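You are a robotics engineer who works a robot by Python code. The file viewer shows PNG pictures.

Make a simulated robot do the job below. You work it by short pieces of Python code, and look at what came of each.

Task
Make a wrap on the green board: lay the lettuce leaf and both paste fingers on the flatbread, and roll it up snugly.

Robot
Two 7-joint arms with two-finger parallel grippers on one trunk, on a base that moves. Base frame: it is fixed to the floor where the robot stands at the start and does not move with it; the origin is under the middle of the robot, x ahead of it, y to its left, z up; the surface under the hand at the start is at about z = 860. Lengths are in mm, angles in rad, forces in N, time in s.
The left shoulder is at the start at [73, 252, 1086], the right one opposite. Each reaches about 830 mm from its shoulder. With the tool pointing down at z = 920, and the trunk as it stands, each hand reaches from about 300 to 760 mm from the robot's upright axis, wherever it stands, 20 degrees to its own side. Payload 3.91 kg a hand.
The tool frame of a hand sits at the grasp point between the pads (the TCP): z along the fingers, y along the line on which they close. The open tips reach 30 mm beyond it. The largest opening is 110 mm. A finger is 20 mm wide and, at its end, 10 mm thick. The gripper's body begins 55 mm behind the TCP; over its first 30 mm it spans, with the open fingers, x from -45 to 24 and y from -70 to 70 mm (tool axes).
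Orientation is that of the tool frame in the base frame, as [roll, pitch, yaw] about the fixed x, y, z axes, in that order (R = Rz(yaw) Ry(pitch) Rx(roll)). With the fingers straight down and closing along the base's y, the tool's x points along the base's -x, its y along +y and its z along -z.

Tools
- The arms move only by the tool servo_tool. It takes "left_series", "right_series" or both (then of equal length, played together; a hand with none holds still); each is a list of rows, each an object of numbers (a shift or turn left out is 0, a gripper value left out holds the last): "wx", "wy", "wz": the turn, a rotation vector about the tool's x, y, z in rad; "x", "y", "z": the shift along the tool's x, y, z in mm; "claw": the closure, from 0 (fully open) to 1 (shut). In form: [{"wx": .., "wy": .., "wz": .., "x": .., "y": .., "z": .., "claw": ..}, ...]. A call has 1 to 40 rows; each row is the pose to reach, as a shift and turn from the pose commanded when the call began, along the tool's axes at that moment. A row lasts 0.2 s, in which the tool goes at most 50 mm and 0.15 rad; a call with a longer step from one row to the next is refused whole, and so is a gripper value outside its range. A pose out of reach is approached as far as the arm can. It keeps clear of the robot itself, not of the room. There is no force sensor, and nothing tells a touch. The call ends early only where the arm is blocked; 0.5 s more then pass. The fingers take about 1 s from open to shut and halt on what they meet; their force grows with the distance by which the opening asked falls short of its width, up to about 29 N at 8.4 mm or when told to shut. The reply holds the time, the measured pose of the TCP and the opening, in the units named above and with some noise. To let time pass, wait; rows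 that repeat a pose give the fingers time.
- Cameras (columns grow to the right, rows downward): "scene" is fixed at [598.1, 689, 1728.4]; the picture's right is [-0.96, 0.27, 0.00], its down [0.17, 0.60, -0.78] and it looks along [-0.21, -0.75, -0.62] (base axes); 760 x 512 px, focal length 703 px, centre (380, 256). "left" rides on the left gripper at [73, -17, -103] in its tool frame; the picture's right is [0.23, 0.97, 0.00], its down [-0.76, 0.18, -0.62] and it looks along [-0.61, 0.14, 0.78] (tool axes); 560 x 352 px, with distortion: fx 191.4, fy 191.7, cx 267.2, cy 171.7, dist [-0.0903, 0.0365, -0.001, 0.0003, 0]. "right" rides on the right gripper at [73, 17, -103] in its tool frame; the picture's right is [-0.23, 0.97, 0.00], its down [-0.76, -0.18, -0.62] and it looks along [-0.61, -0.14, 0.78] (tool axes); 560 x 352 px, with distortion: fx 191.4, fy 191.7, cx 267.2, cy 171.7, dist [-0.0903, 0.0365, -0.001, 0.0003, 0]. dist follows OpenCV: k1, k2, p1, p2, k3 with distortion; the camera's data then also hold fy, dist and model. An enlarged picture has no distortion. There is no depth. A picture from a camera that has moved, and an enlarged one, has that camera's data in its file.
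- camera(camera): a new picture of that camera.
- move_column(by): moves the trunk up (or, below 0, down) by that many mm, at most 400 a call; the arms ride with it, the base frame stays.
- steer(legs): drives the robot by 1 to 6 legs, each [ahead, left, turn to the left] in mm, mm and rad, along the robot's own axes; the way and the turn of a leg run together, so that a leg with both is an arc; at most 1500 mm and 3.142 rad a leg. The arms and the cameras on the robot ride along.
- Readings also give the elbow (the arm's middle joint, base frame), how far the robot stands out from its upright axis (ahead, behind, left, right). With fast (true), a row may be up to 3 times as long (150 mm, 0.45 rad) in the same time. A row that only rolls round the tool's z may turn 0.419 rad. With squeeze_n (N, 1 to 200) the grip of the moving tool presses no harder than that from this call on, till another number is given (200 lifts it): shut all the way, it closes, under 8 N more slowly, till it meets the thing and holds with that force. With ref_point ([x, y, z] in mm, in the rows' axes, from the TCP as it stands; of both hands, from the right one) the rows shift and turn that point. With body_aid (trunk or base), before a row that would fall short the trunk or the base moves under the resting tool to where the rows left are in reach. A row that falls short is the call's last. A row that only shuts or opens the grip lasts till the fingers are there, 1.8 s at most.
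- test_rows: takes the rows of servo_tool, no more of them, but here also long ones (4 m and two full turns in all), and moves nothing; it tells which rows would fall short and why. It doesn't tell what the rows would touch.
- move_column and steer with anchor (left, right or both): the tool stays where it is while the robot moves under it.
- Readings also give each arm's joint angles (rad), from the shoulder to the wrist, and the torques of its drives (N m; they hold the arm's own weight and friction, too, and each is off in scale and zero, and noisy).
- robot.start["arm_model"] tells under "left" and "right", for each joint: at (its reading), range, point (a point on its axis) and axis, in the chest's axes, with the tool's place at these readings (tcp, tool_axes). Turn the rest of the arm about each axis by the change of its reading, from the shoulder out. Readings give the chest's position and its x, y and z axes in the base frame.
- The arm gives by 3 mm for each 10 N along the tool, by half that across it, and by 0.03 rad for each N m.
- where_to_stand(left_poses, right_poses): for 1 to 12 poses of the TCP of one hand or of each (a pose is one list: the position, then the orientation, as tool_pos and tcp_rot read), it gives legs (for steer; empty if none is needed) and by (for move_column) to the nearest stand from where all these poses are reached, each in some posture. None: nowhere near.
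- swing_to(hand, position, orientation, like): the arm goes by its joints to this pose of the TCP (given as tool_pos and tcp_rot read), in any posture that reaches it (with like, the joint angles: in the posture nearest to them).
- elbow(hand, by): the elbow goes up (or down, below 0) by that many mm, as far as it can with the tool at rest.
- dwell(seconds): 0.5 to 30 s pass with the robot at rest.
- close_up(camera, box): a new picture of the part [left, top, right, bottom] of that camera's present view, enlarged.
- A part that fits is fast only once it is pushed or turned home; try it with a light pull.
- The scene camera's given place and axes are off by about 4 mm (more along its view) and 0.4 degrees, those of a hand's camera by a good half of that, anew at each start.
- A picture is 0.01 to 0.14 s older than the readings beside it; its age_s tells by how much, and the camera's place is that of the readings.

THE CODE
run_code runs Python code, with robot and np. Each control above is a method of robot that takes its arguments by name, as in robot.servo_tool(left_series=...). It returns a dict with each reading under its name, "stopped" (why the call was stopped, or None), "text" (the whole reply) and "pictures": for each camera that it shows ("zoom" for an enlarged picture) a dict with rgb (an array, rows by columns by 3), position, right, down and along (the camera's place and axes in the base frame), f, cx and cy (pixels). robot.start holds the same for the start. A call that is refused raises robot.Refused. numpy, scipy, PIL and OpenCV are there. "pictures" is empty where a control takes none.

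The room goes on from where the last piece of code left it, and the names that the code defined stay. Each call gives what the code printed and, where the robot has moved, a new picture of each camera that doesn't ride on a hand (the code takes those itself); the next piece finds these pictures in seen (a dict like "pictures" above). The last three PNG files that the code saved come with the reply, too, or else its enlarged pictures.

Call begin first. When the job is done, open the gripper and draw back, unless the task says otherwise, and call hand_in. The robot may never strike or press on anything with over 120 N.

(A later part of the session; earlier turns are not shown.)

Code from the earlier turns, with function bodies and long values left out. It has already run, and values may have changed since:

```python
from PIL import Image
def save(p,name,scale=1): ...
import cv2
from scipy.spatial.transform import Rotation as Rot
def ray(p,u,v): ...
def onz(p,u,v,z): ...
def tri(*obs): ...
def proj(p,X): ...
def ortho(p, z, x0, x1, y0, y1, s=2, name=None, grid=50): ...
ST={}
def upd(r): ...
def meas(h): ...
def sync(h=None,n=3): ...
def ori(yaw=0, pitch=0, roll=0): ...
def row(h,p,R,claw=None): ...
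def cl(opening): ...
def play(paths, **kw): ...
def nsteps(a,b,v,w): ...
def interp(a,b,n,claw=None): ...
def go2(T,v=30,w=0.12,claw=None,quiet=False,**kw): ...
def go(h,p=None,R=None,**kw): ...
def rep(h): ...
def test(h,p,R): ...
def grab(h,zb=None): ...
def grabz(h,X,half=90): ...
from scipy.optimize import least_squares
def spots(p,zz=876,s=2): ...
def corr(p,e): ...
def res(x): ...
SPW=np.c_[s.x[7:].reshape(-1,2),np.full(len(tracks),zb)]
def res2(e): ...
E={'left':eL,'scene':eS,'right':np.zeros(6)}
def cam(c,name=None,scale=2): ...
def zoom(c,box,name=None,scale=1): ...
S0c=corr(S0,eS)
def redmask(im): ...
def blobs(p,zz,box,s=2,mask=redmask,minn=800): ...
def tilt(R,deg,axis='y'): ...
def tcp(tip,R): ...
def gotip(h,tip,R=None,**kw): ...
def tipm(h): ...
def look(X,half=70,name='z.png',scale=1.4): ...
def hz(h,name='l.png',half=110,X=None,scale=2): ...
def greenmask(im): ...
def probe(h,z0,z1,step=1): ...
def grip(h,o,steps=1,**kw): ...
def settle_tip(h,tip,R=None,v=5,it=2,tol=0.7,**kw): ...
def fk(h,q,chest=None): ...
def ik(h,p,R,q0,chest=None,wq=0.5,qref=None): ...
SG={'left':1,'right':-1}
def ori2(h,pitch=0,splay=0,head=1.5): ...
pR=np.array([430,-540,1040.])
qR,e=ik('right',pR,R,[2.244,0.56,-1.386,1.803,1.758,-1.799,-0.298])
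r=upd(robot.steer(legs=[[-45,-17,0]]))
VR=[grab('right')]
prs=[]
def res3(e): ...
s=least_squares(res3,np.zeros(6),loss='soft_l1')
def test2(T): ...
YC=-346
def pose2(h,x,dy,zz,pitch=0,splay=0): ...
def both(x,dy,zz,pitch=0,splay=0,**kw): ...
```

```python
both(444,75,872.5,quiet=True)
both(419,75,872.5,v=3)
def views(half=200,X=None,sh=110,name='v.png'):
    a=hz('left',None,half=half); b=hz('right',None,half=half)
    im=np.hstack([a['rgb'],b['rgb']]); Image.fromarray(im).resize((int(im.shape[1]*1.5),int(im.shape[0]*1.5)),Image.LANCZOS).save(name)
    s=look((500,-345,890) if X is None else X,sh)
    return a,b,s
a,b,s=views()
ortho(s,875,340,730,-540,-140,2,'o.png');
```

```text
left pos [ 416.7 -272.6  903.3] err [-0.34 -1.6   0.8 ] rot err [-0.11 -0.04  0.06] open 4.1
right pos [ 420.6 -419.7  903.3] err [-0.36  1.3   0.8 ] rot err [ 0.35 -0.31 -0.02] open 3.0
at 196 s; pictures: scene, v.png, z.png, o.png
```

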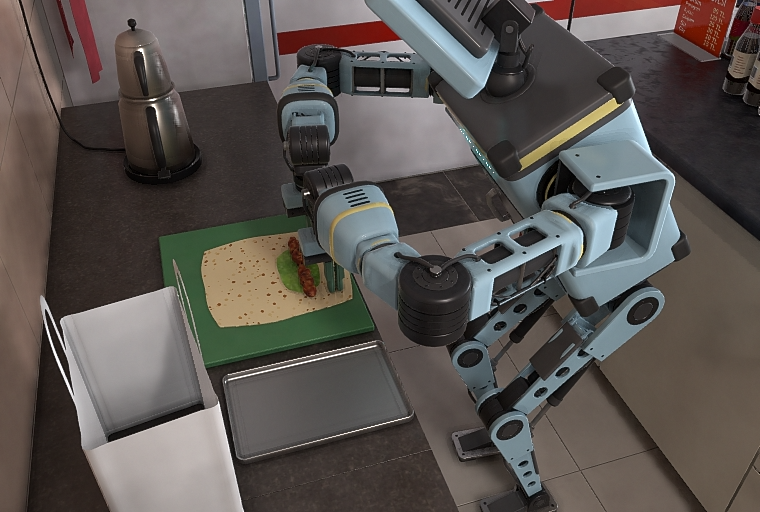

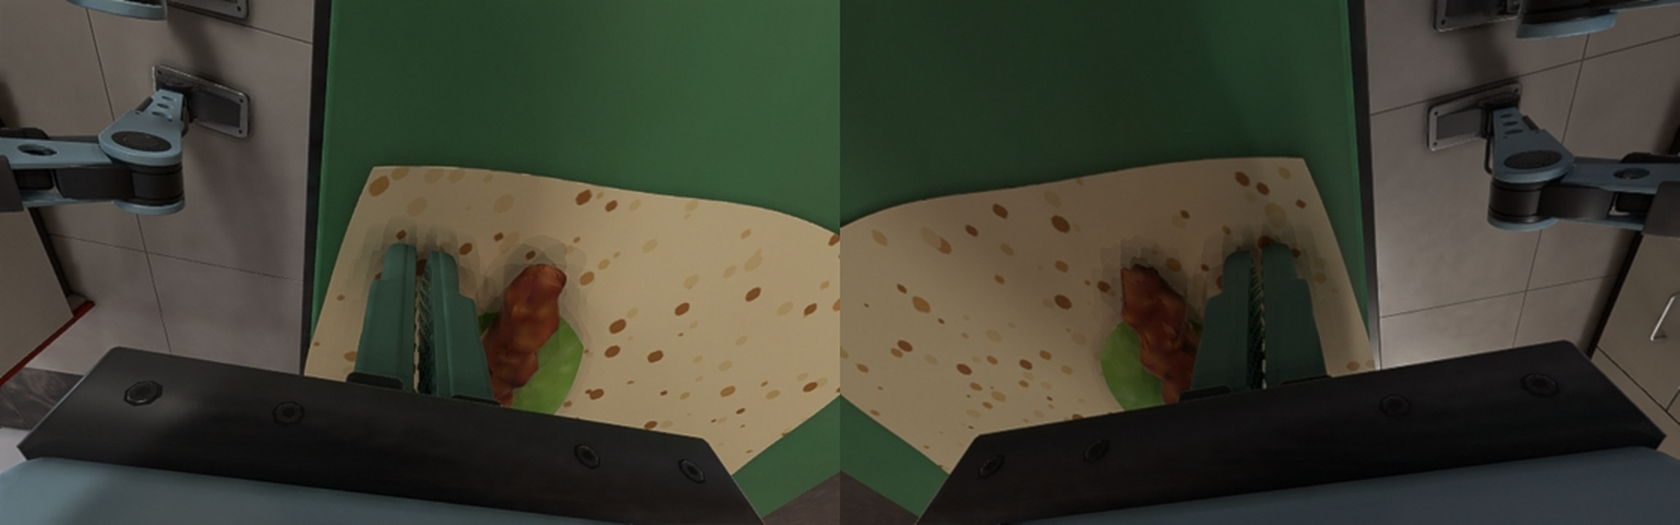

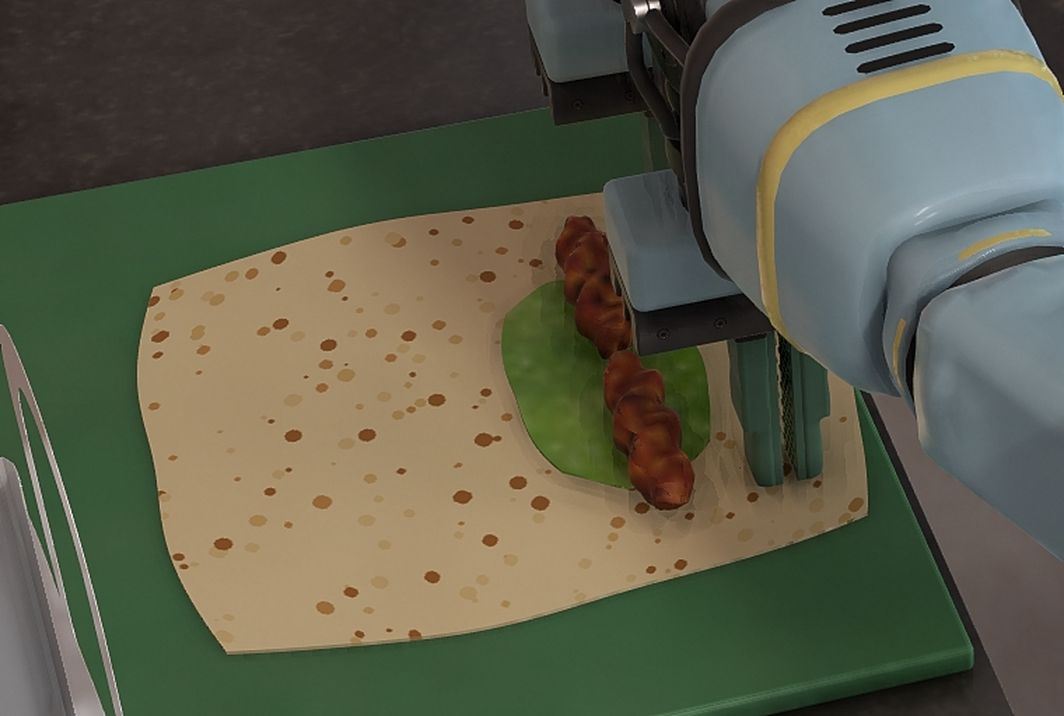

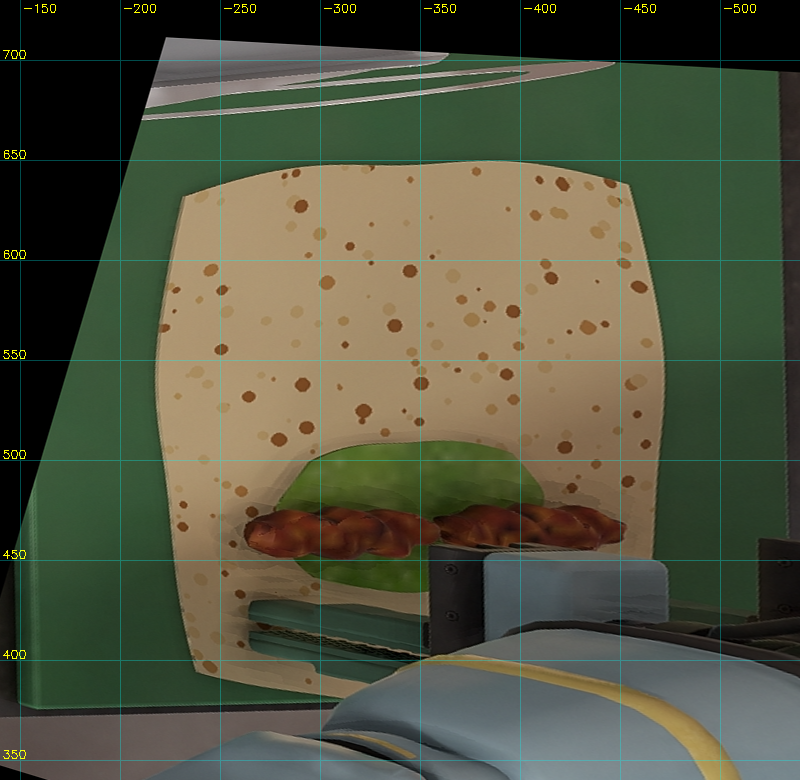

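```python
both(390,75,872.8,v=3)
both(390,75,900,v=6,quiet=True)
both(390,85,940,v=15,claw=cl(40))
a,b,s=views()
Image.fromarray(np.hstack([ortho(p,875,320,520,-500,-190,2.5) for p in (a,b)])).save('o.png')
```

```text
left pos [ 388.8 -271.5  904.1] err [ 0.76 -0.5   1.3 ] rot err [-0.23  0.09  0.06] open 4.1
right pos [ 391.  -419.9  902.9] err [-0.96  1.1   0.1 ] rot err [ 0.35 -0.31  0.09] open 3.0
left pos [ 386.5 -261.6  969.8] err [-1.27 -0.6  -0.2 ] rot err [-0.29  0.08  0.17] open 39.8
right pos [ 392.2 -431.   969.2] err [-0.03  0.   -0.8 ] rot err [ 0.35 -0.14  0.03] open 40.4
at 200 s; pictures: scene, v.png, z.png, o.png
```

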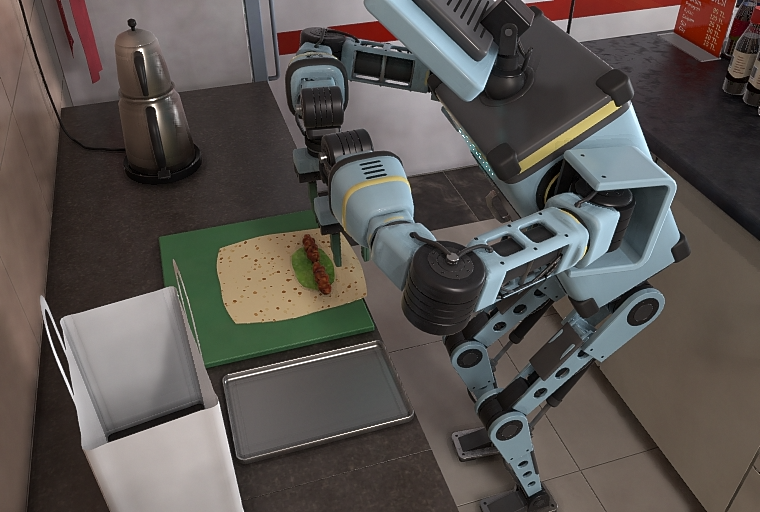

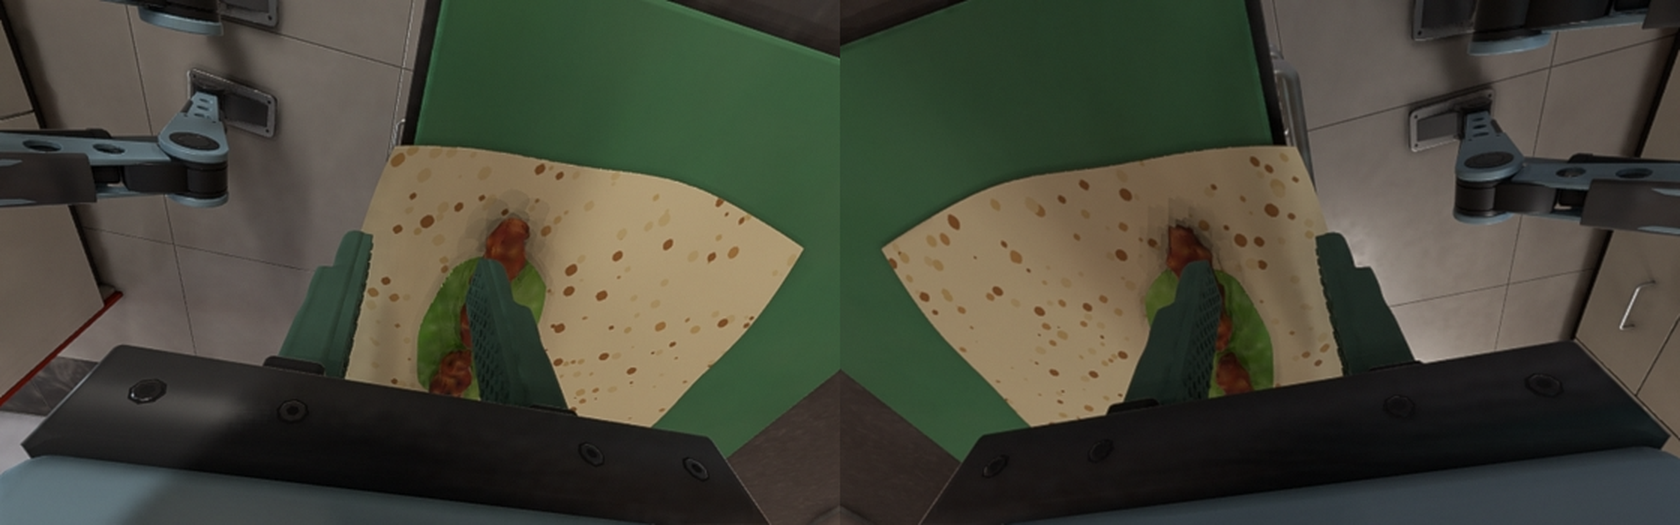

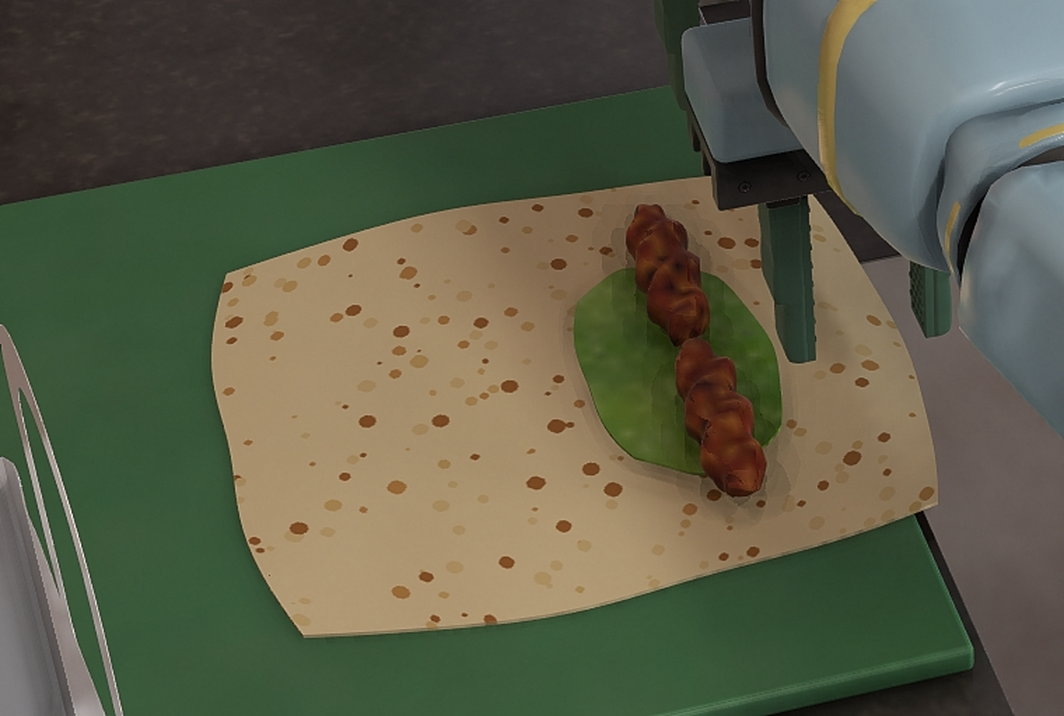

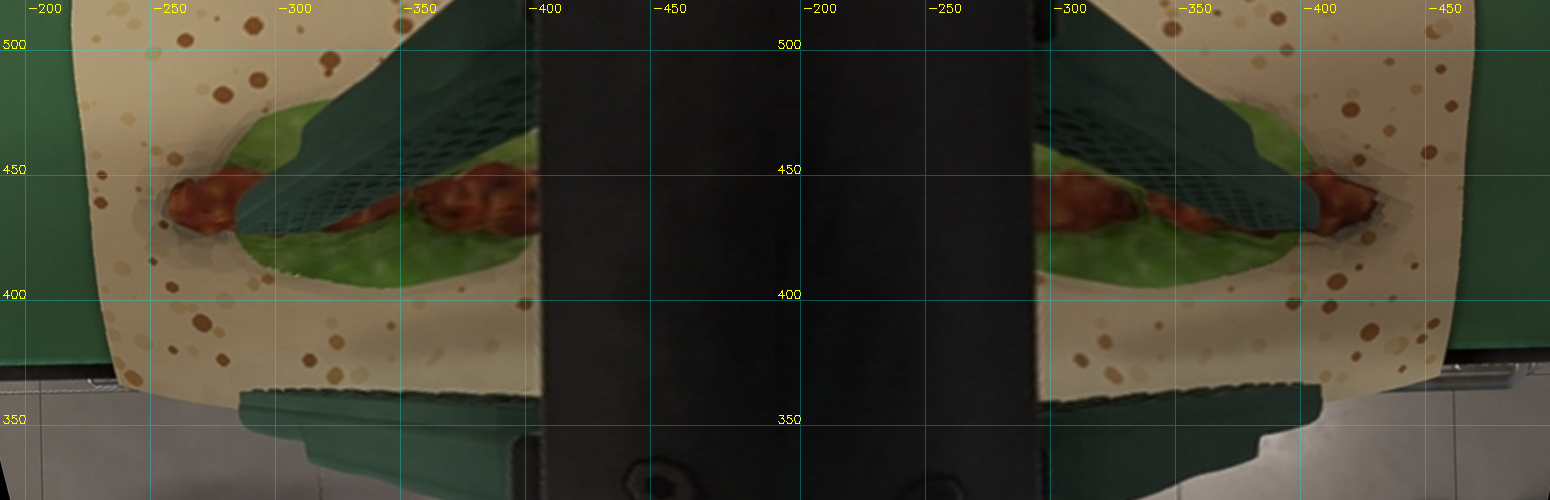

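```python
for x,zz,pt in [(350,920,-30),(340,875,-50),(372,873,-50),(340,875,-45)]:
    print(x,zz,pt,test2({h:pose2(h,x,55,zz,pt,8) for h in SG}))
```

```text
350 920 -30 every row is in reach
340 875 -50 left hand would fall short: row 1 (row 1: joint 4 at its end (1 is at the shoulder); short by 27.0 mm and 0.209 rad; the last pose is in reach with the trunk moved by 50.0 mm; with body_aid the robot looks for a place from which the rows are in reach)
right hand would fall short: row 1 (row 1: joint 4 at its end (1 is at the shoulder); short by 29.0 mm and 0.227 rad; the last pose is in reach with the trunk moved by 50.0 mm; with body_aid the robot looks for a place from which the rows are in reach)
372 873 -50 right hand would fall short: row 1 (row 1: joint 4 at its end (1 is at the shoulder); short by 5.0 mm and 0.052 rad; the last pose is in reach with the trunk moved by 50.0 mm; with body_aid the robot looks for a place from which the rows are in reach)
340 875 -45 left hand would fall short: row 1 (row 1: joint 4 at its end (1 is at the shoulder); short by 20.0 mm and 0.14 rad; the last pose is in reach with the trunk moved by 50.0 mm; with body_aid the robot looks for a place from which the rows are in reach)
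right hand would fall short: row 1 (row 1: joint 4 at its end (1 is at the shoulder); short by 21.0 mm and 0.157 rad; the last pose is in reach with the trunk moved by 50.0 mm; with body_aid the robot looks for a place from which the rows are in reach)
at 200 s; pictures: scene
```

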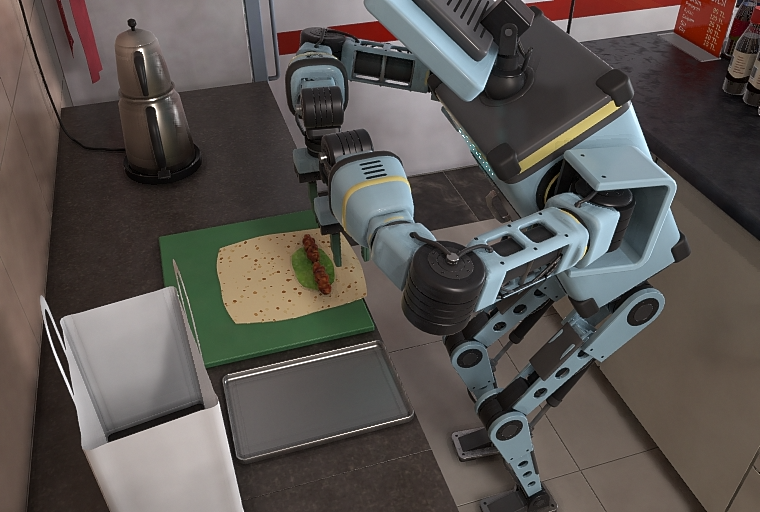

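```python
r=upd(robot.move_column(by=70)); print(r['text']); sync()
for x,zz,pt in [(350,920,-30),(340,875,-50),(345,875,-45),(372,873,-50),(450,915,30),(460,890,40),(480,890,30)]:
    print(x,zz,pt,test2({h:pose2(h,x,55,zz,pt,8) for h in SG}))
```

```text
time_s: 201.9
left_tool_pos: [386.9, -261.4, 1039.0]
left_tcp_rot: [-3.139, -0.004, 1.601]
left_opening: 39.8
left_joint angles: [1.848, 0.428, -1.169, 1.92, 1.55, -1.939, -0.08]
left_joint torques: [17.31, -1.25, 8.68, 1.02, 0.02, -0.15, 0.19]
left_elbow: [325.7, 19.5, 1120.6]
right_tool_pos: [391.6, -429.7, 1037.4]
right_tcp_rot: [3.137, -0.004, -1.546]
right_opening: 40.4
right_joint angles: [1.857, 0.435, -1.183, 1.906, 1.552, -1.923, -0.155]
right_joint torques: [14.96, -0.69, 8.82, 0.8, 0.16, -0.2, 0.08]
right_elbow: [326.2, -708.9, 1121.5]
trunk travel left (down, up): [-420.0, 95.0]
robot x, y, heading: [-47.6, -344.0, -0.001]
stands out: [494.0, 282.0, 434.0, 436.0]
chest position: [-4.1, -346.3, 1165.9]
chest axes: [[0.9081, 0.0, -0.4189], [-0.0001, 1.0, 0.0], [0.4189, 0.0001, 0.9081]]
350 920 -30 every row is in reach
340 875 -50 every row is in reach
345 875 -45 every row is in reach
372 873 -50 every row is in reach
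450 915 30 every row is in reach
460 890 40 every row is in reach
480 890 30 every row is in reach
at 203 s; pictures: scene
```

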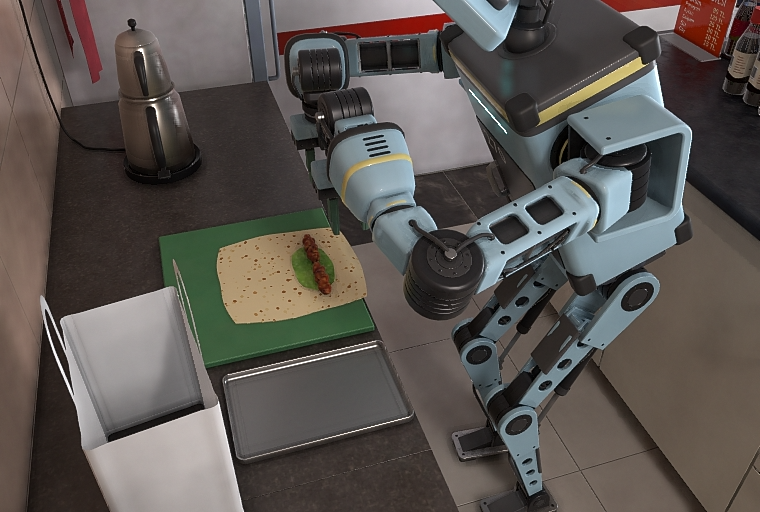

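```python
both(345,62,925,-35,8,v=15,w=0.08,claw=cl(34))
both(342,57,880,-50,8,v=8,w=0.06)
print(ST['left_elbow'],ST['left_joint angles'],ST['chest position'])
a,b,s=views(half=130,X=(400,-345,880),sh=80)
```

```text
left pos [ 325.5 -280.   949.6] err [-0.73  0.27  0.26] rot err [-0.44  0.07 -0.27] open 34.0
right pos [ 331.6 -413.1  947.1] err [ 1.9  -0.48 -2.24] rot err [ 0.19 -0.33  0.14] open 34.2
left pos [ 317.7 -286.6  899.5] err [ 0.05 -1.18  0.4 ] rot err [-0.32 -0.15 -0.25] open 34.0
right pos [ 321.4 -408.8  897.9] err [ 0.55 -1.03 -1.2 ] rot err [ 0.29 -0.25  0.4 ] open 34.2
[308.8, 14.4, 1047.6] [1.672, 0.408, -1.895, 2.466, 0.19, -1.843, 0.398] [-4.8, -345.0, 1166.1]
at 207 s; pictures: scene, v.png, z.png
```

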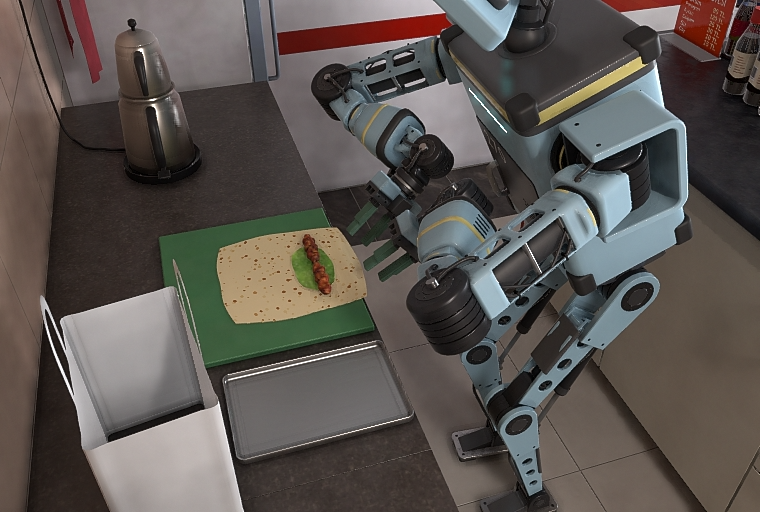

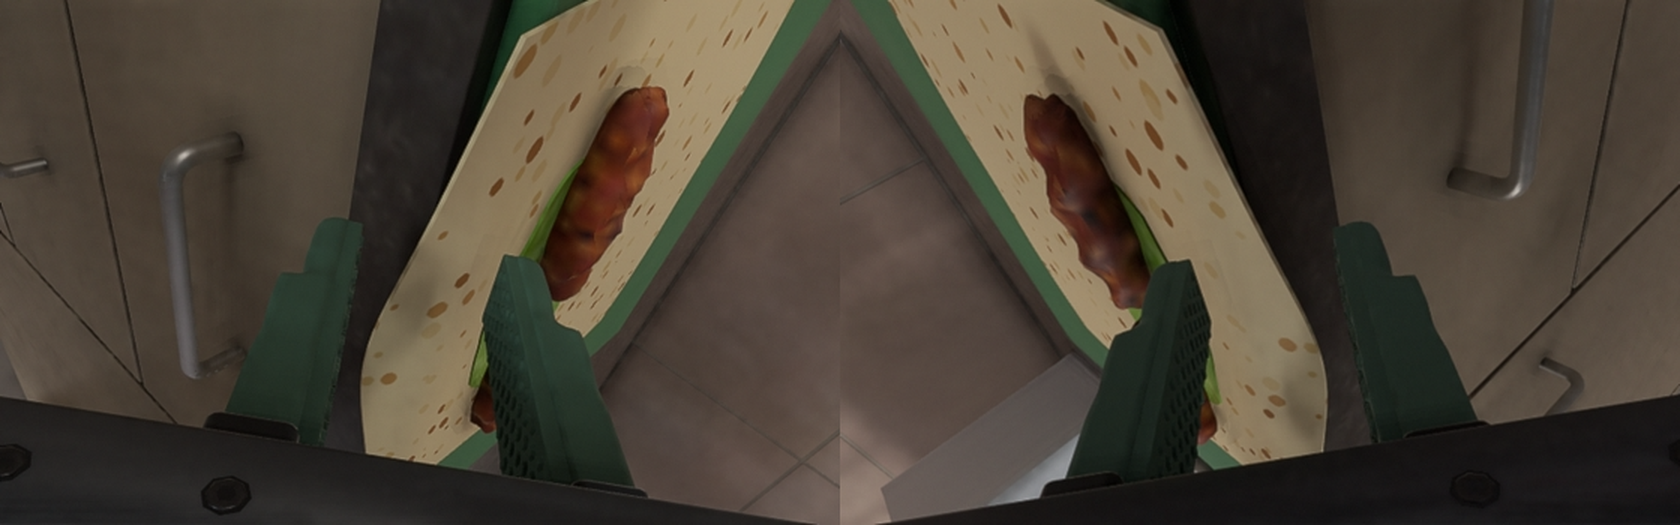

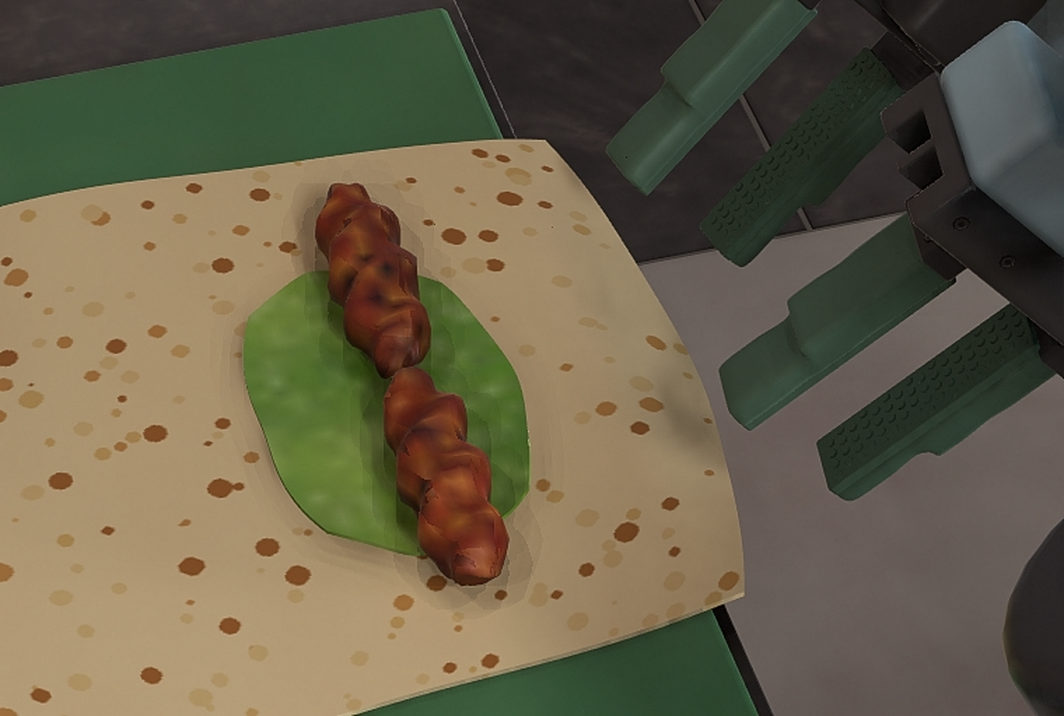

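```python
print(tri((s,710/1.4,473/1.4),(a,443/1.5,235/1.5)),tri((s,654/1.4,343/1.4),(a,388/1.5,379/1.5),(b,(1288-840)/1.5,344/1.5)),tri((s,744/1.4,597/1.4),(a,521/1.5,35/1.5)),tri((s,546/1.4,140/1.4),(b,(1160-840)/1.5,29/1.5)))
both(348,55,872,-50,8,v=4,quiet=True)
both(371,55,872,-50,8,v=4)
a,b,s=views(half=130,X=(400,-345,880),sh=80)
```

```text
(array([ 361.7, -293.7,  870.5]), [0.1, 0.1]) (array([ 359.7, -358. ,  867.5]), [1.8, 0.7, 1.4]) (array([ 366.7, -239. ,  871.9]), [0.0, 0.0]) (array([ 369.6, -457.1,  873.2]), [0.9, 0.9])
left pos [ 345.6 -287.1  891.9] err [-1.1   0.32  0.8 ] rot err [-0.26 -0.04 -0.09] open 34.0
right pos [ 351.  -405.5  889.6] err [ 1.2   0.27 -1.5 ] rot err [ 0.29 -0.25  0.4 ] open 34.2
at 210 s; pictures: scene, v.png, z.png
```

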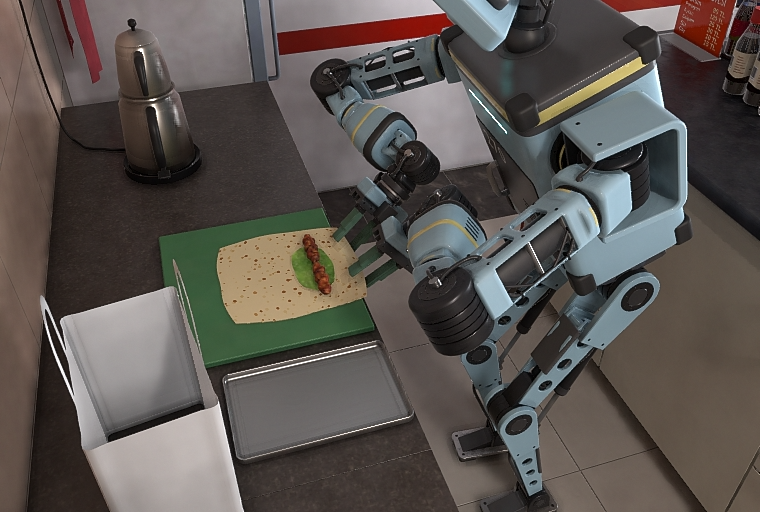

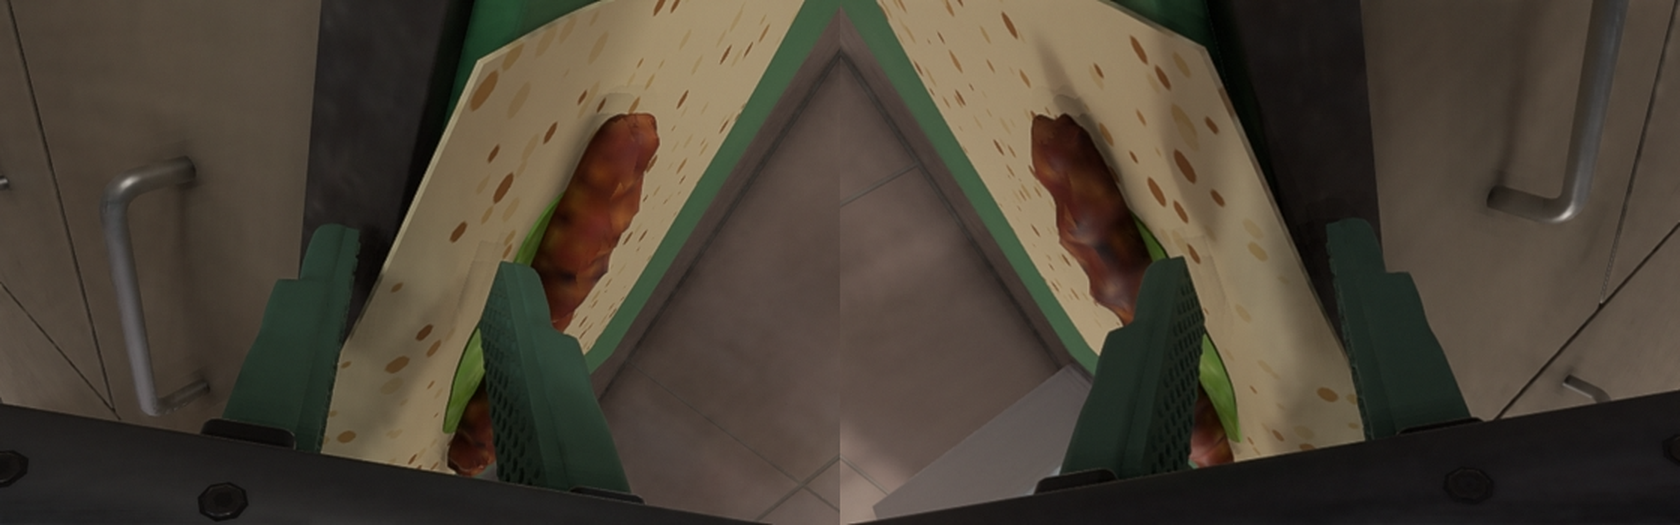

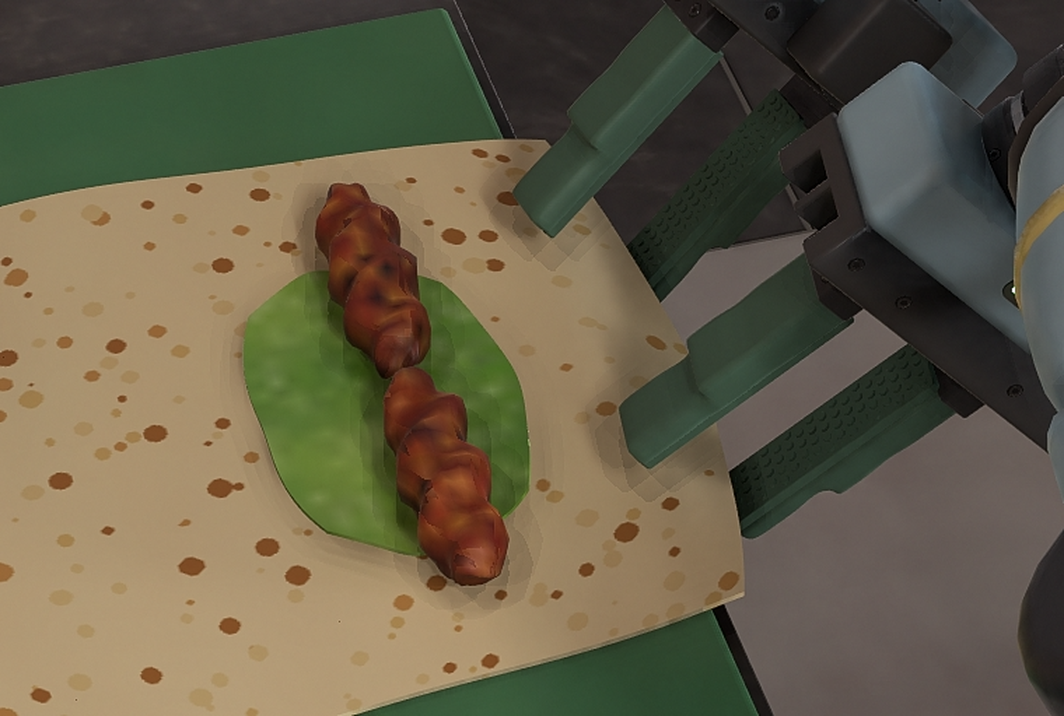

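```python
P={h:[] for h in SG}
for t in np.linspace(0,1,7)[1:]:
    for h in SG: P[h].append((*pose2(h,371+4*t,55,872+4.5*t,-50,8),cl(34-26*t)))
play(P,squeeze_n=6)
go2({h:(None,None) for h in SG},claw=1.0)
upd(robot.dwell(seconds=0.5))
both(377,54,888,-46,8,v=3)
a,b,s=views(half=130,X=(400,-345,880),sh=80)
```

```text
left pos [ 349.3 -287.9  895.4] err [-1.4  -0.48 -0.2 ] rot err [-0.27 -0.16 -0.08] open 1.6
right pos [ 354.2 -405.4  894.4] err [ 0.4   0.37 -1.2 ] rot err [ 0.35 -0.25  0.28] open 3.2
left pos [ 353.9 -288.4  910.9] err [-0.21 -0.01  2.26] rot err [-0.12  0.02 -0.13] open 2.0
right pos [ 358.  -405.   905.6] err [ 0.84 -0.27 -3.04] rot err [ 0.39 -0.69  0.26] open 2.9
at 215 s; pictures: scene, v.png, z.png
```

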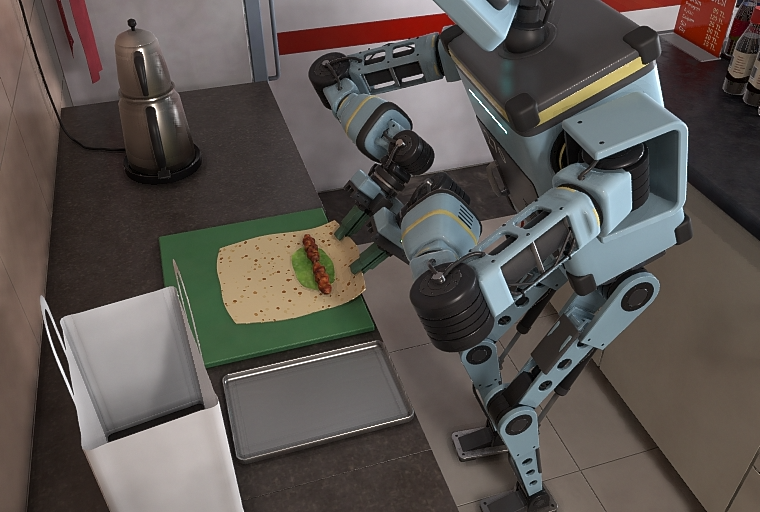

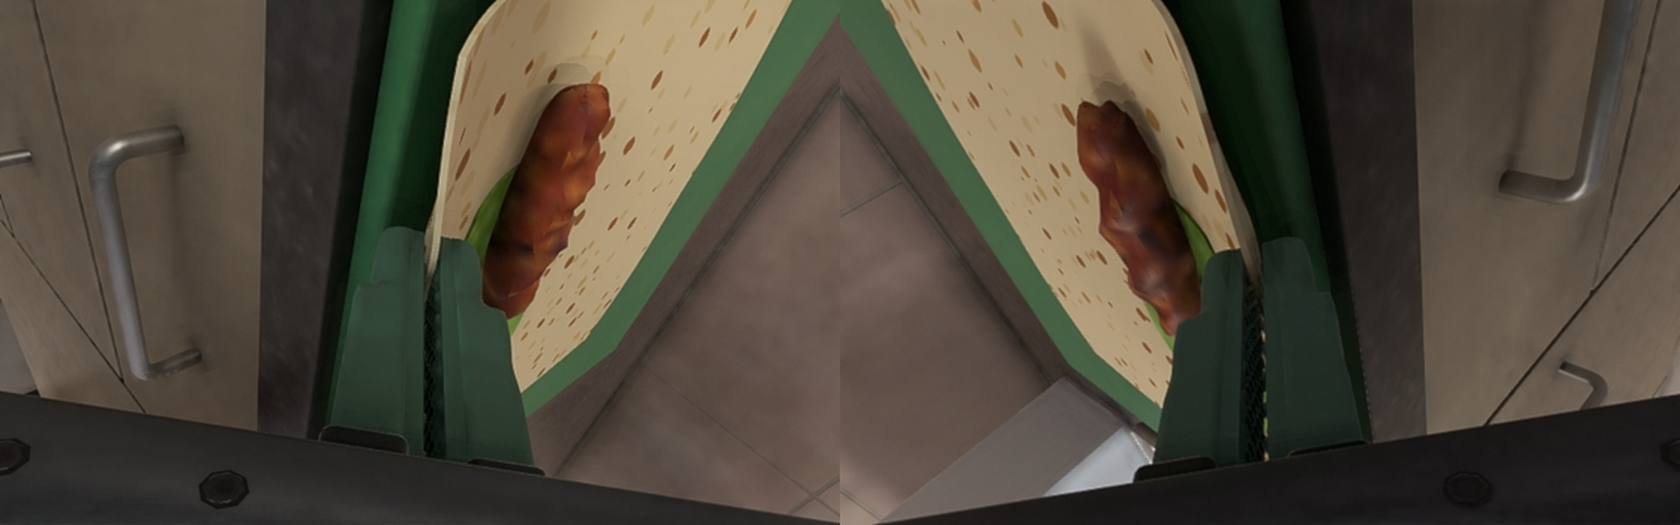

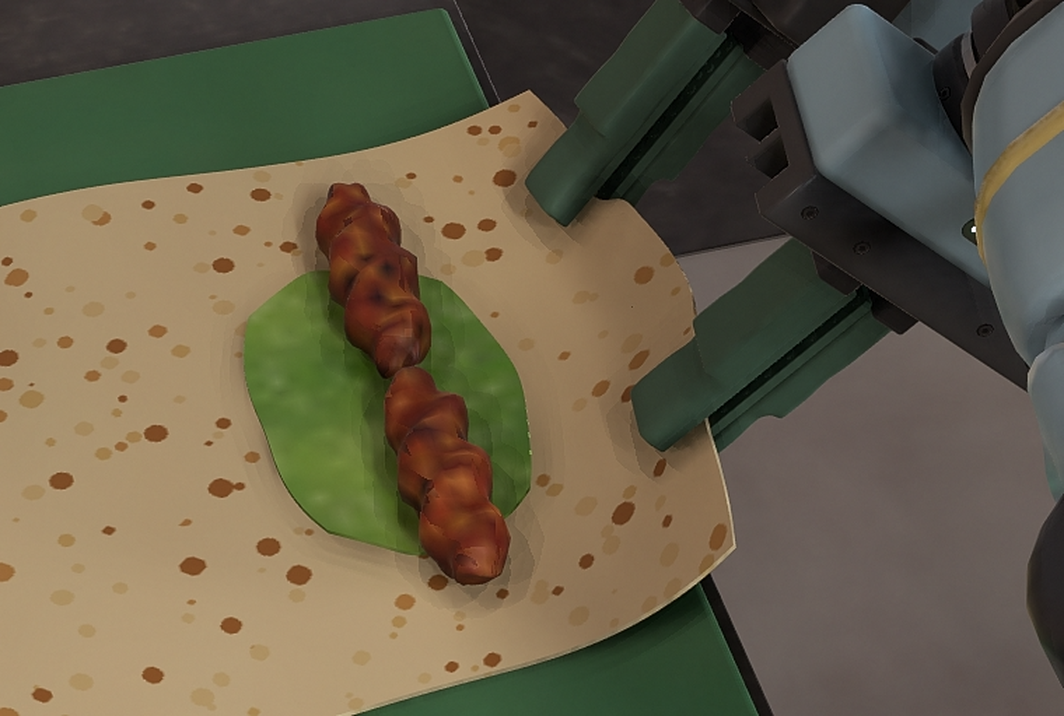

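```python
def invol(th,L=60.5,r=16,c=(438,889)):
    t=np.radians(th); return c[0]-r*np.sin(t)-(L-r*t)*np.cos(t), c[1]-r*np.cos(t)+(L-r*t)*np.sin(t)
P={h:[] for h in SG}
for th in np.linspace(19,90,20):
    x,zz=invol(th); pt=np.interp(th,[16,45,90],[-46,-32,0])
    for h in SG: P[h].append((*pose2(h,x,54.5,zz,pt,8),None))
play(P)
for h in SG: rep(h)
a,b,s=views(half=130,X=(430,-345,890),sh=80)
```

```text
left pos [ 420.5 -289.6  954.3] err [ 0.04 -2.27  0.22] rot err [-0.13 -0.15 -0.21] open 2.0
right pos [ 423.5 -406.6  954.2] err [-0.04 -1.93  0.12] rot err [ 0.21 -0.48  0.02] open 3.0
at 219 s; pictures: scene, v.png, z.png
```

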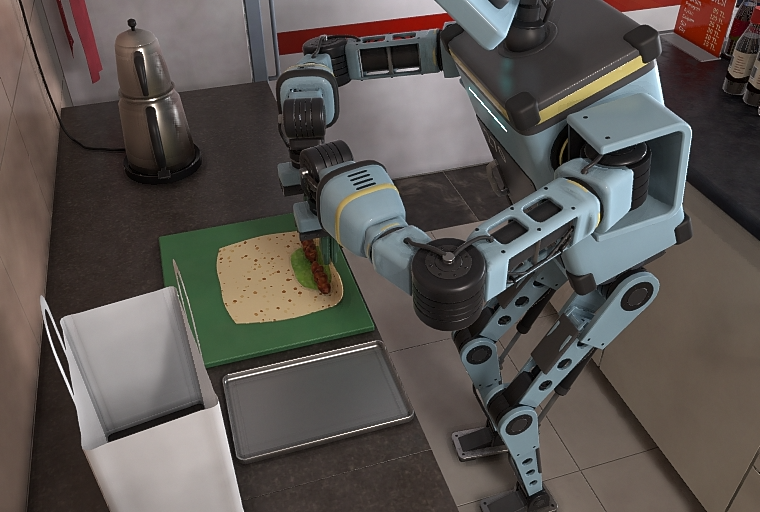

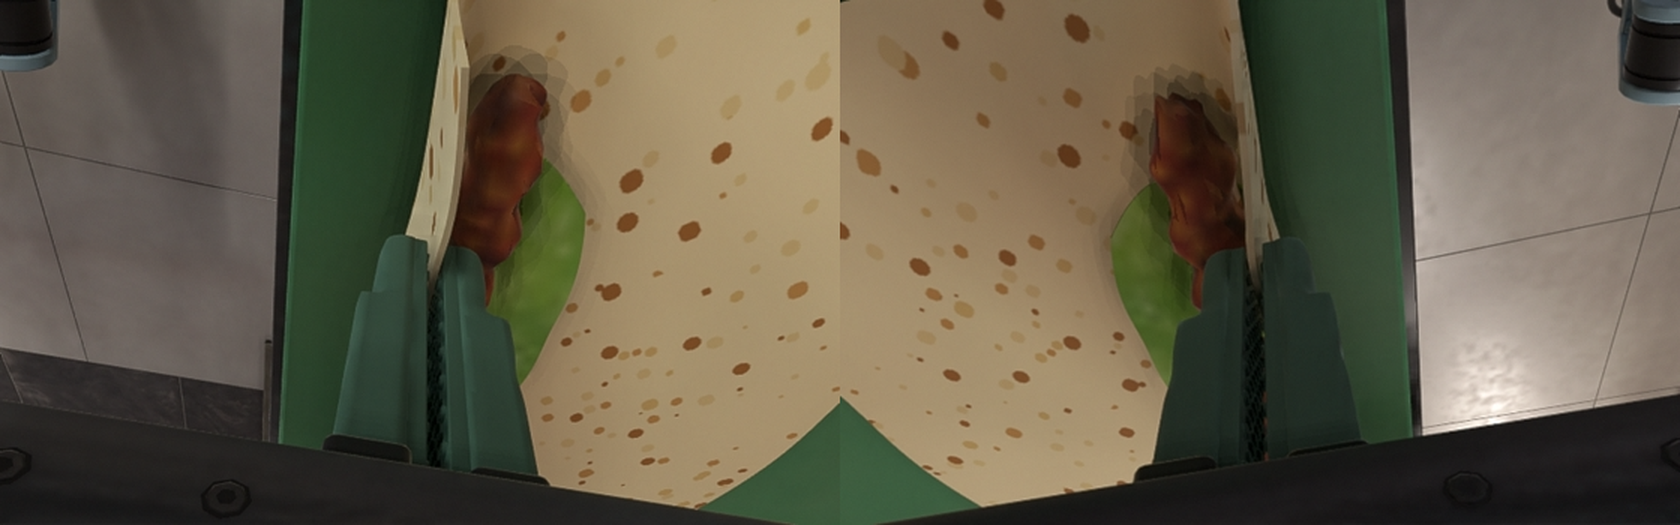

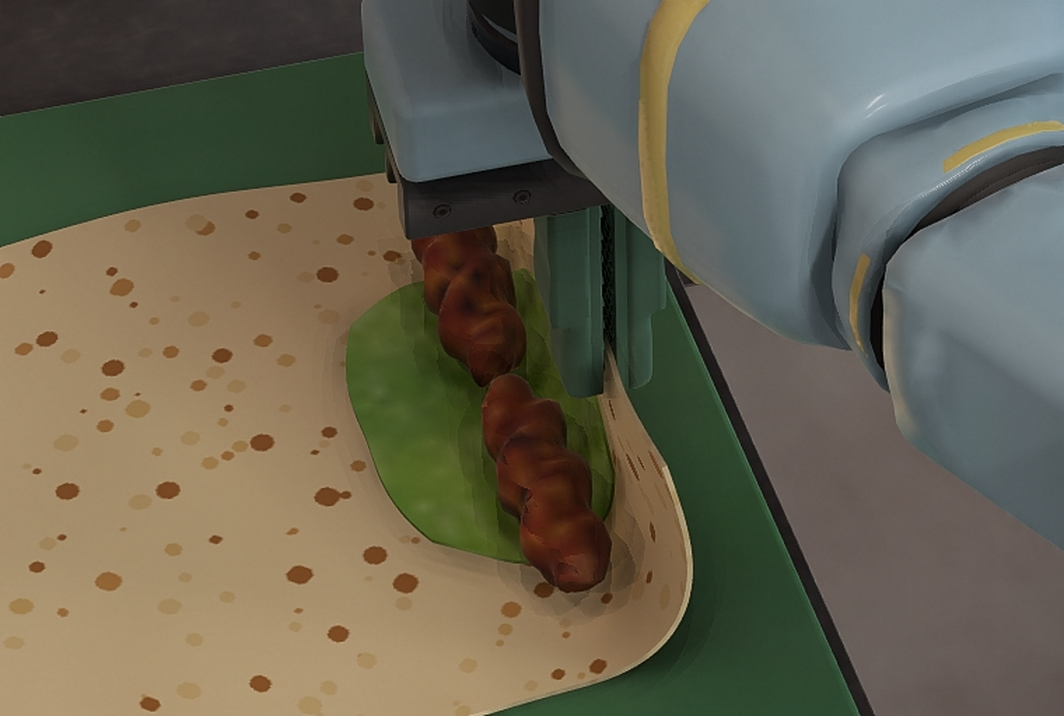

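```python
path=[(426,924.5,4),(430,924,9),(434,923,14),(438,922,19),(442,920.5,24),(446,918.5,29),(450,916,34),(453,914,38),(456,912,42)]
P={h:[] for h in SG}
for x,zz,pt in path:
    for h in SG: P[h].append((*pose2(h,x,54.5,zz,pt,8),None))
print(robot.test_rows(**{h+'_series':[row(h,*q) for q in P[h]] for h in SG})['text'])
play(P)
for h in SG: rep(h)
a,b,s=views(half=130,X=(440,-345,890),sh=80)
```

```text
every row is in reach
left pos [ 474.2 -287.   934.1] err [-0.14 -0.19  0.02] rot err [-0.35 -0.17  0.03] open 2.0
right pos [ 478.5 -405.1  932.6] err [ 1.09 -0.95 -1.48] rot err [-0.11 -0.24 -0.12] open 2.8
at 222 s; pictures: scene, v.png, z.png
```

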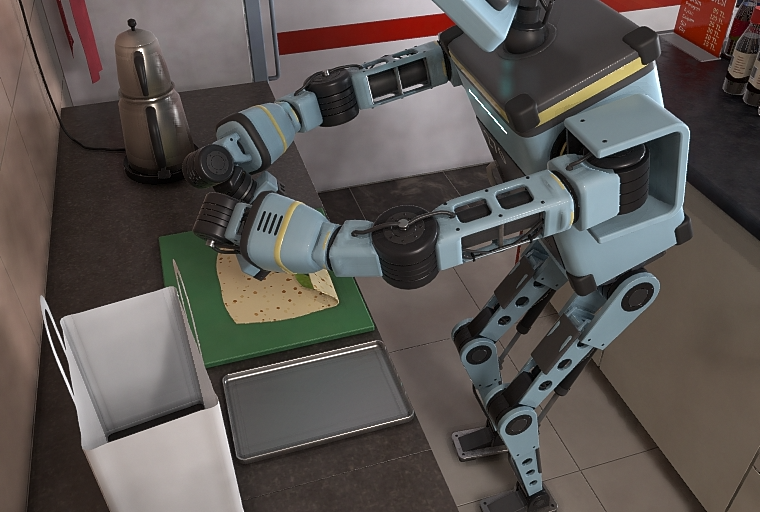

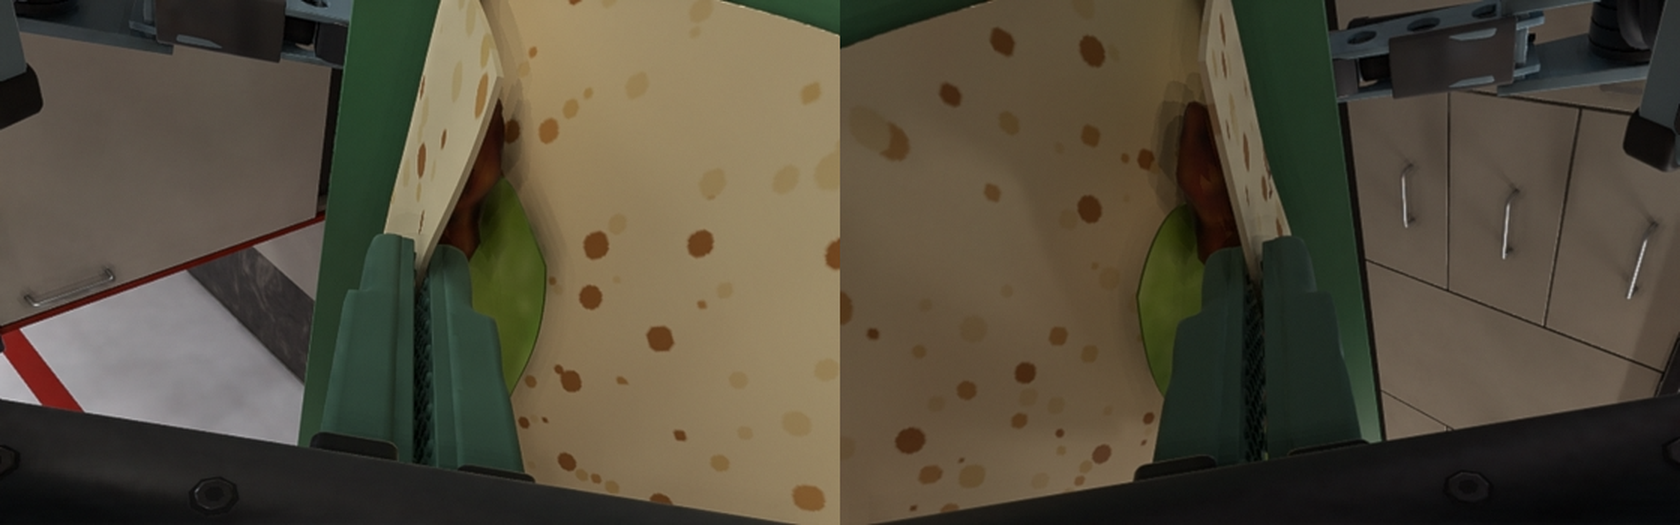

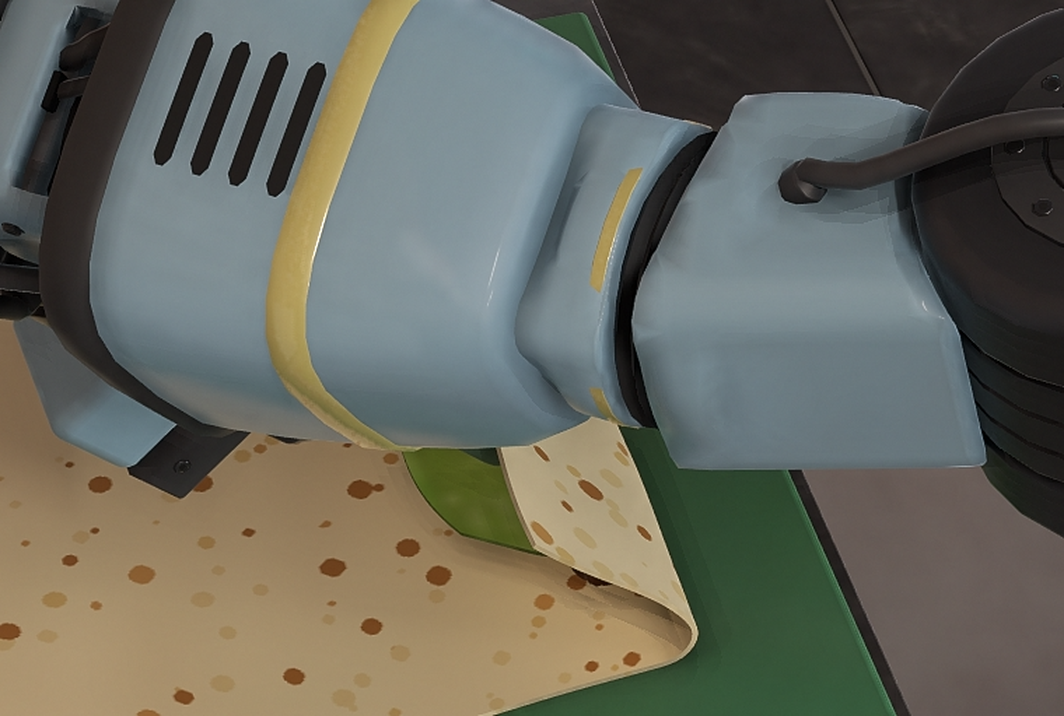

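```python
def section(p,y,x0,x1,z0=860,z1=950,s=5,grid=10):
    xs=np.arange(x0,x1,1/s); zs=np.arange(z1,z0,-1/s); Zg,Xg=np.meshgrid(zs,xs,indexing='ij')
    uv=proj(p,np.stack([Xg.ravel(),np.full(Xg.size,y),Zg.ravel()],1)).reshape(Xg.shape+(2,)).astype(np.float32)
    im=np.ascontiguousarray(cv2.remap(p['rgb'],uv[...,0],uv[...,1],cv2.INTER_CUBIC)); ov=im.copy()
    for x in range(int(np.ceil(x0/grid)*grid),int(x1),grid):
        c=int((x-x0)*s); cv2.line(ov,(c,0),(c,im.shape[0]),(0,255,255),1)
        if x%20==0:
            for q in(im,ov):cv2.putText(q,str(x),(c+2,12),0,0.45,(255,255,0),1)
    for zz in range(int(np.ceil(z0/grid)*grid),int(z1),grid):
        r_=int((z1-zz)*s); cv2.line(ov,(0,r_),(im.shape[1],r_),(0,255,255),1)
        for q in(im,ov):cv2.putText(q,str(zz),(2,r_-2),0,0.45,(255,255,0),1)
    return cv2.addWeighted(im,0.75,ov,0.25,0)
def secs(x,yl=-231,yr=-461,name='o.png'):
    ps=zoom('scene',(lambda u,v:[u-50,v-34,u+50,v+34])(*proj(S0c,(x,yl,892))[0]))
    pa=hz('left',None,half=130,X=(x,yl,892)); pb=hz('right',None,half=130,X=(x,yr,892))
    Image.fromarray(np.hstack([section(ps,yl,x-50,x+60),section(pa,yl,x-50,x+60),section(pb,yr,x-50,x+60)])).save(name)
    return ps,pa,pb
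ps,pa,pb=secs(440)
Image.fromarray(np.hstack([cam('left')['rgb'],cam('right')['rgb']])).resize((1680,528),Image.LANCZOS).save('v.png')
```

```text
at 222 s; pictures: o.png, v.png
```

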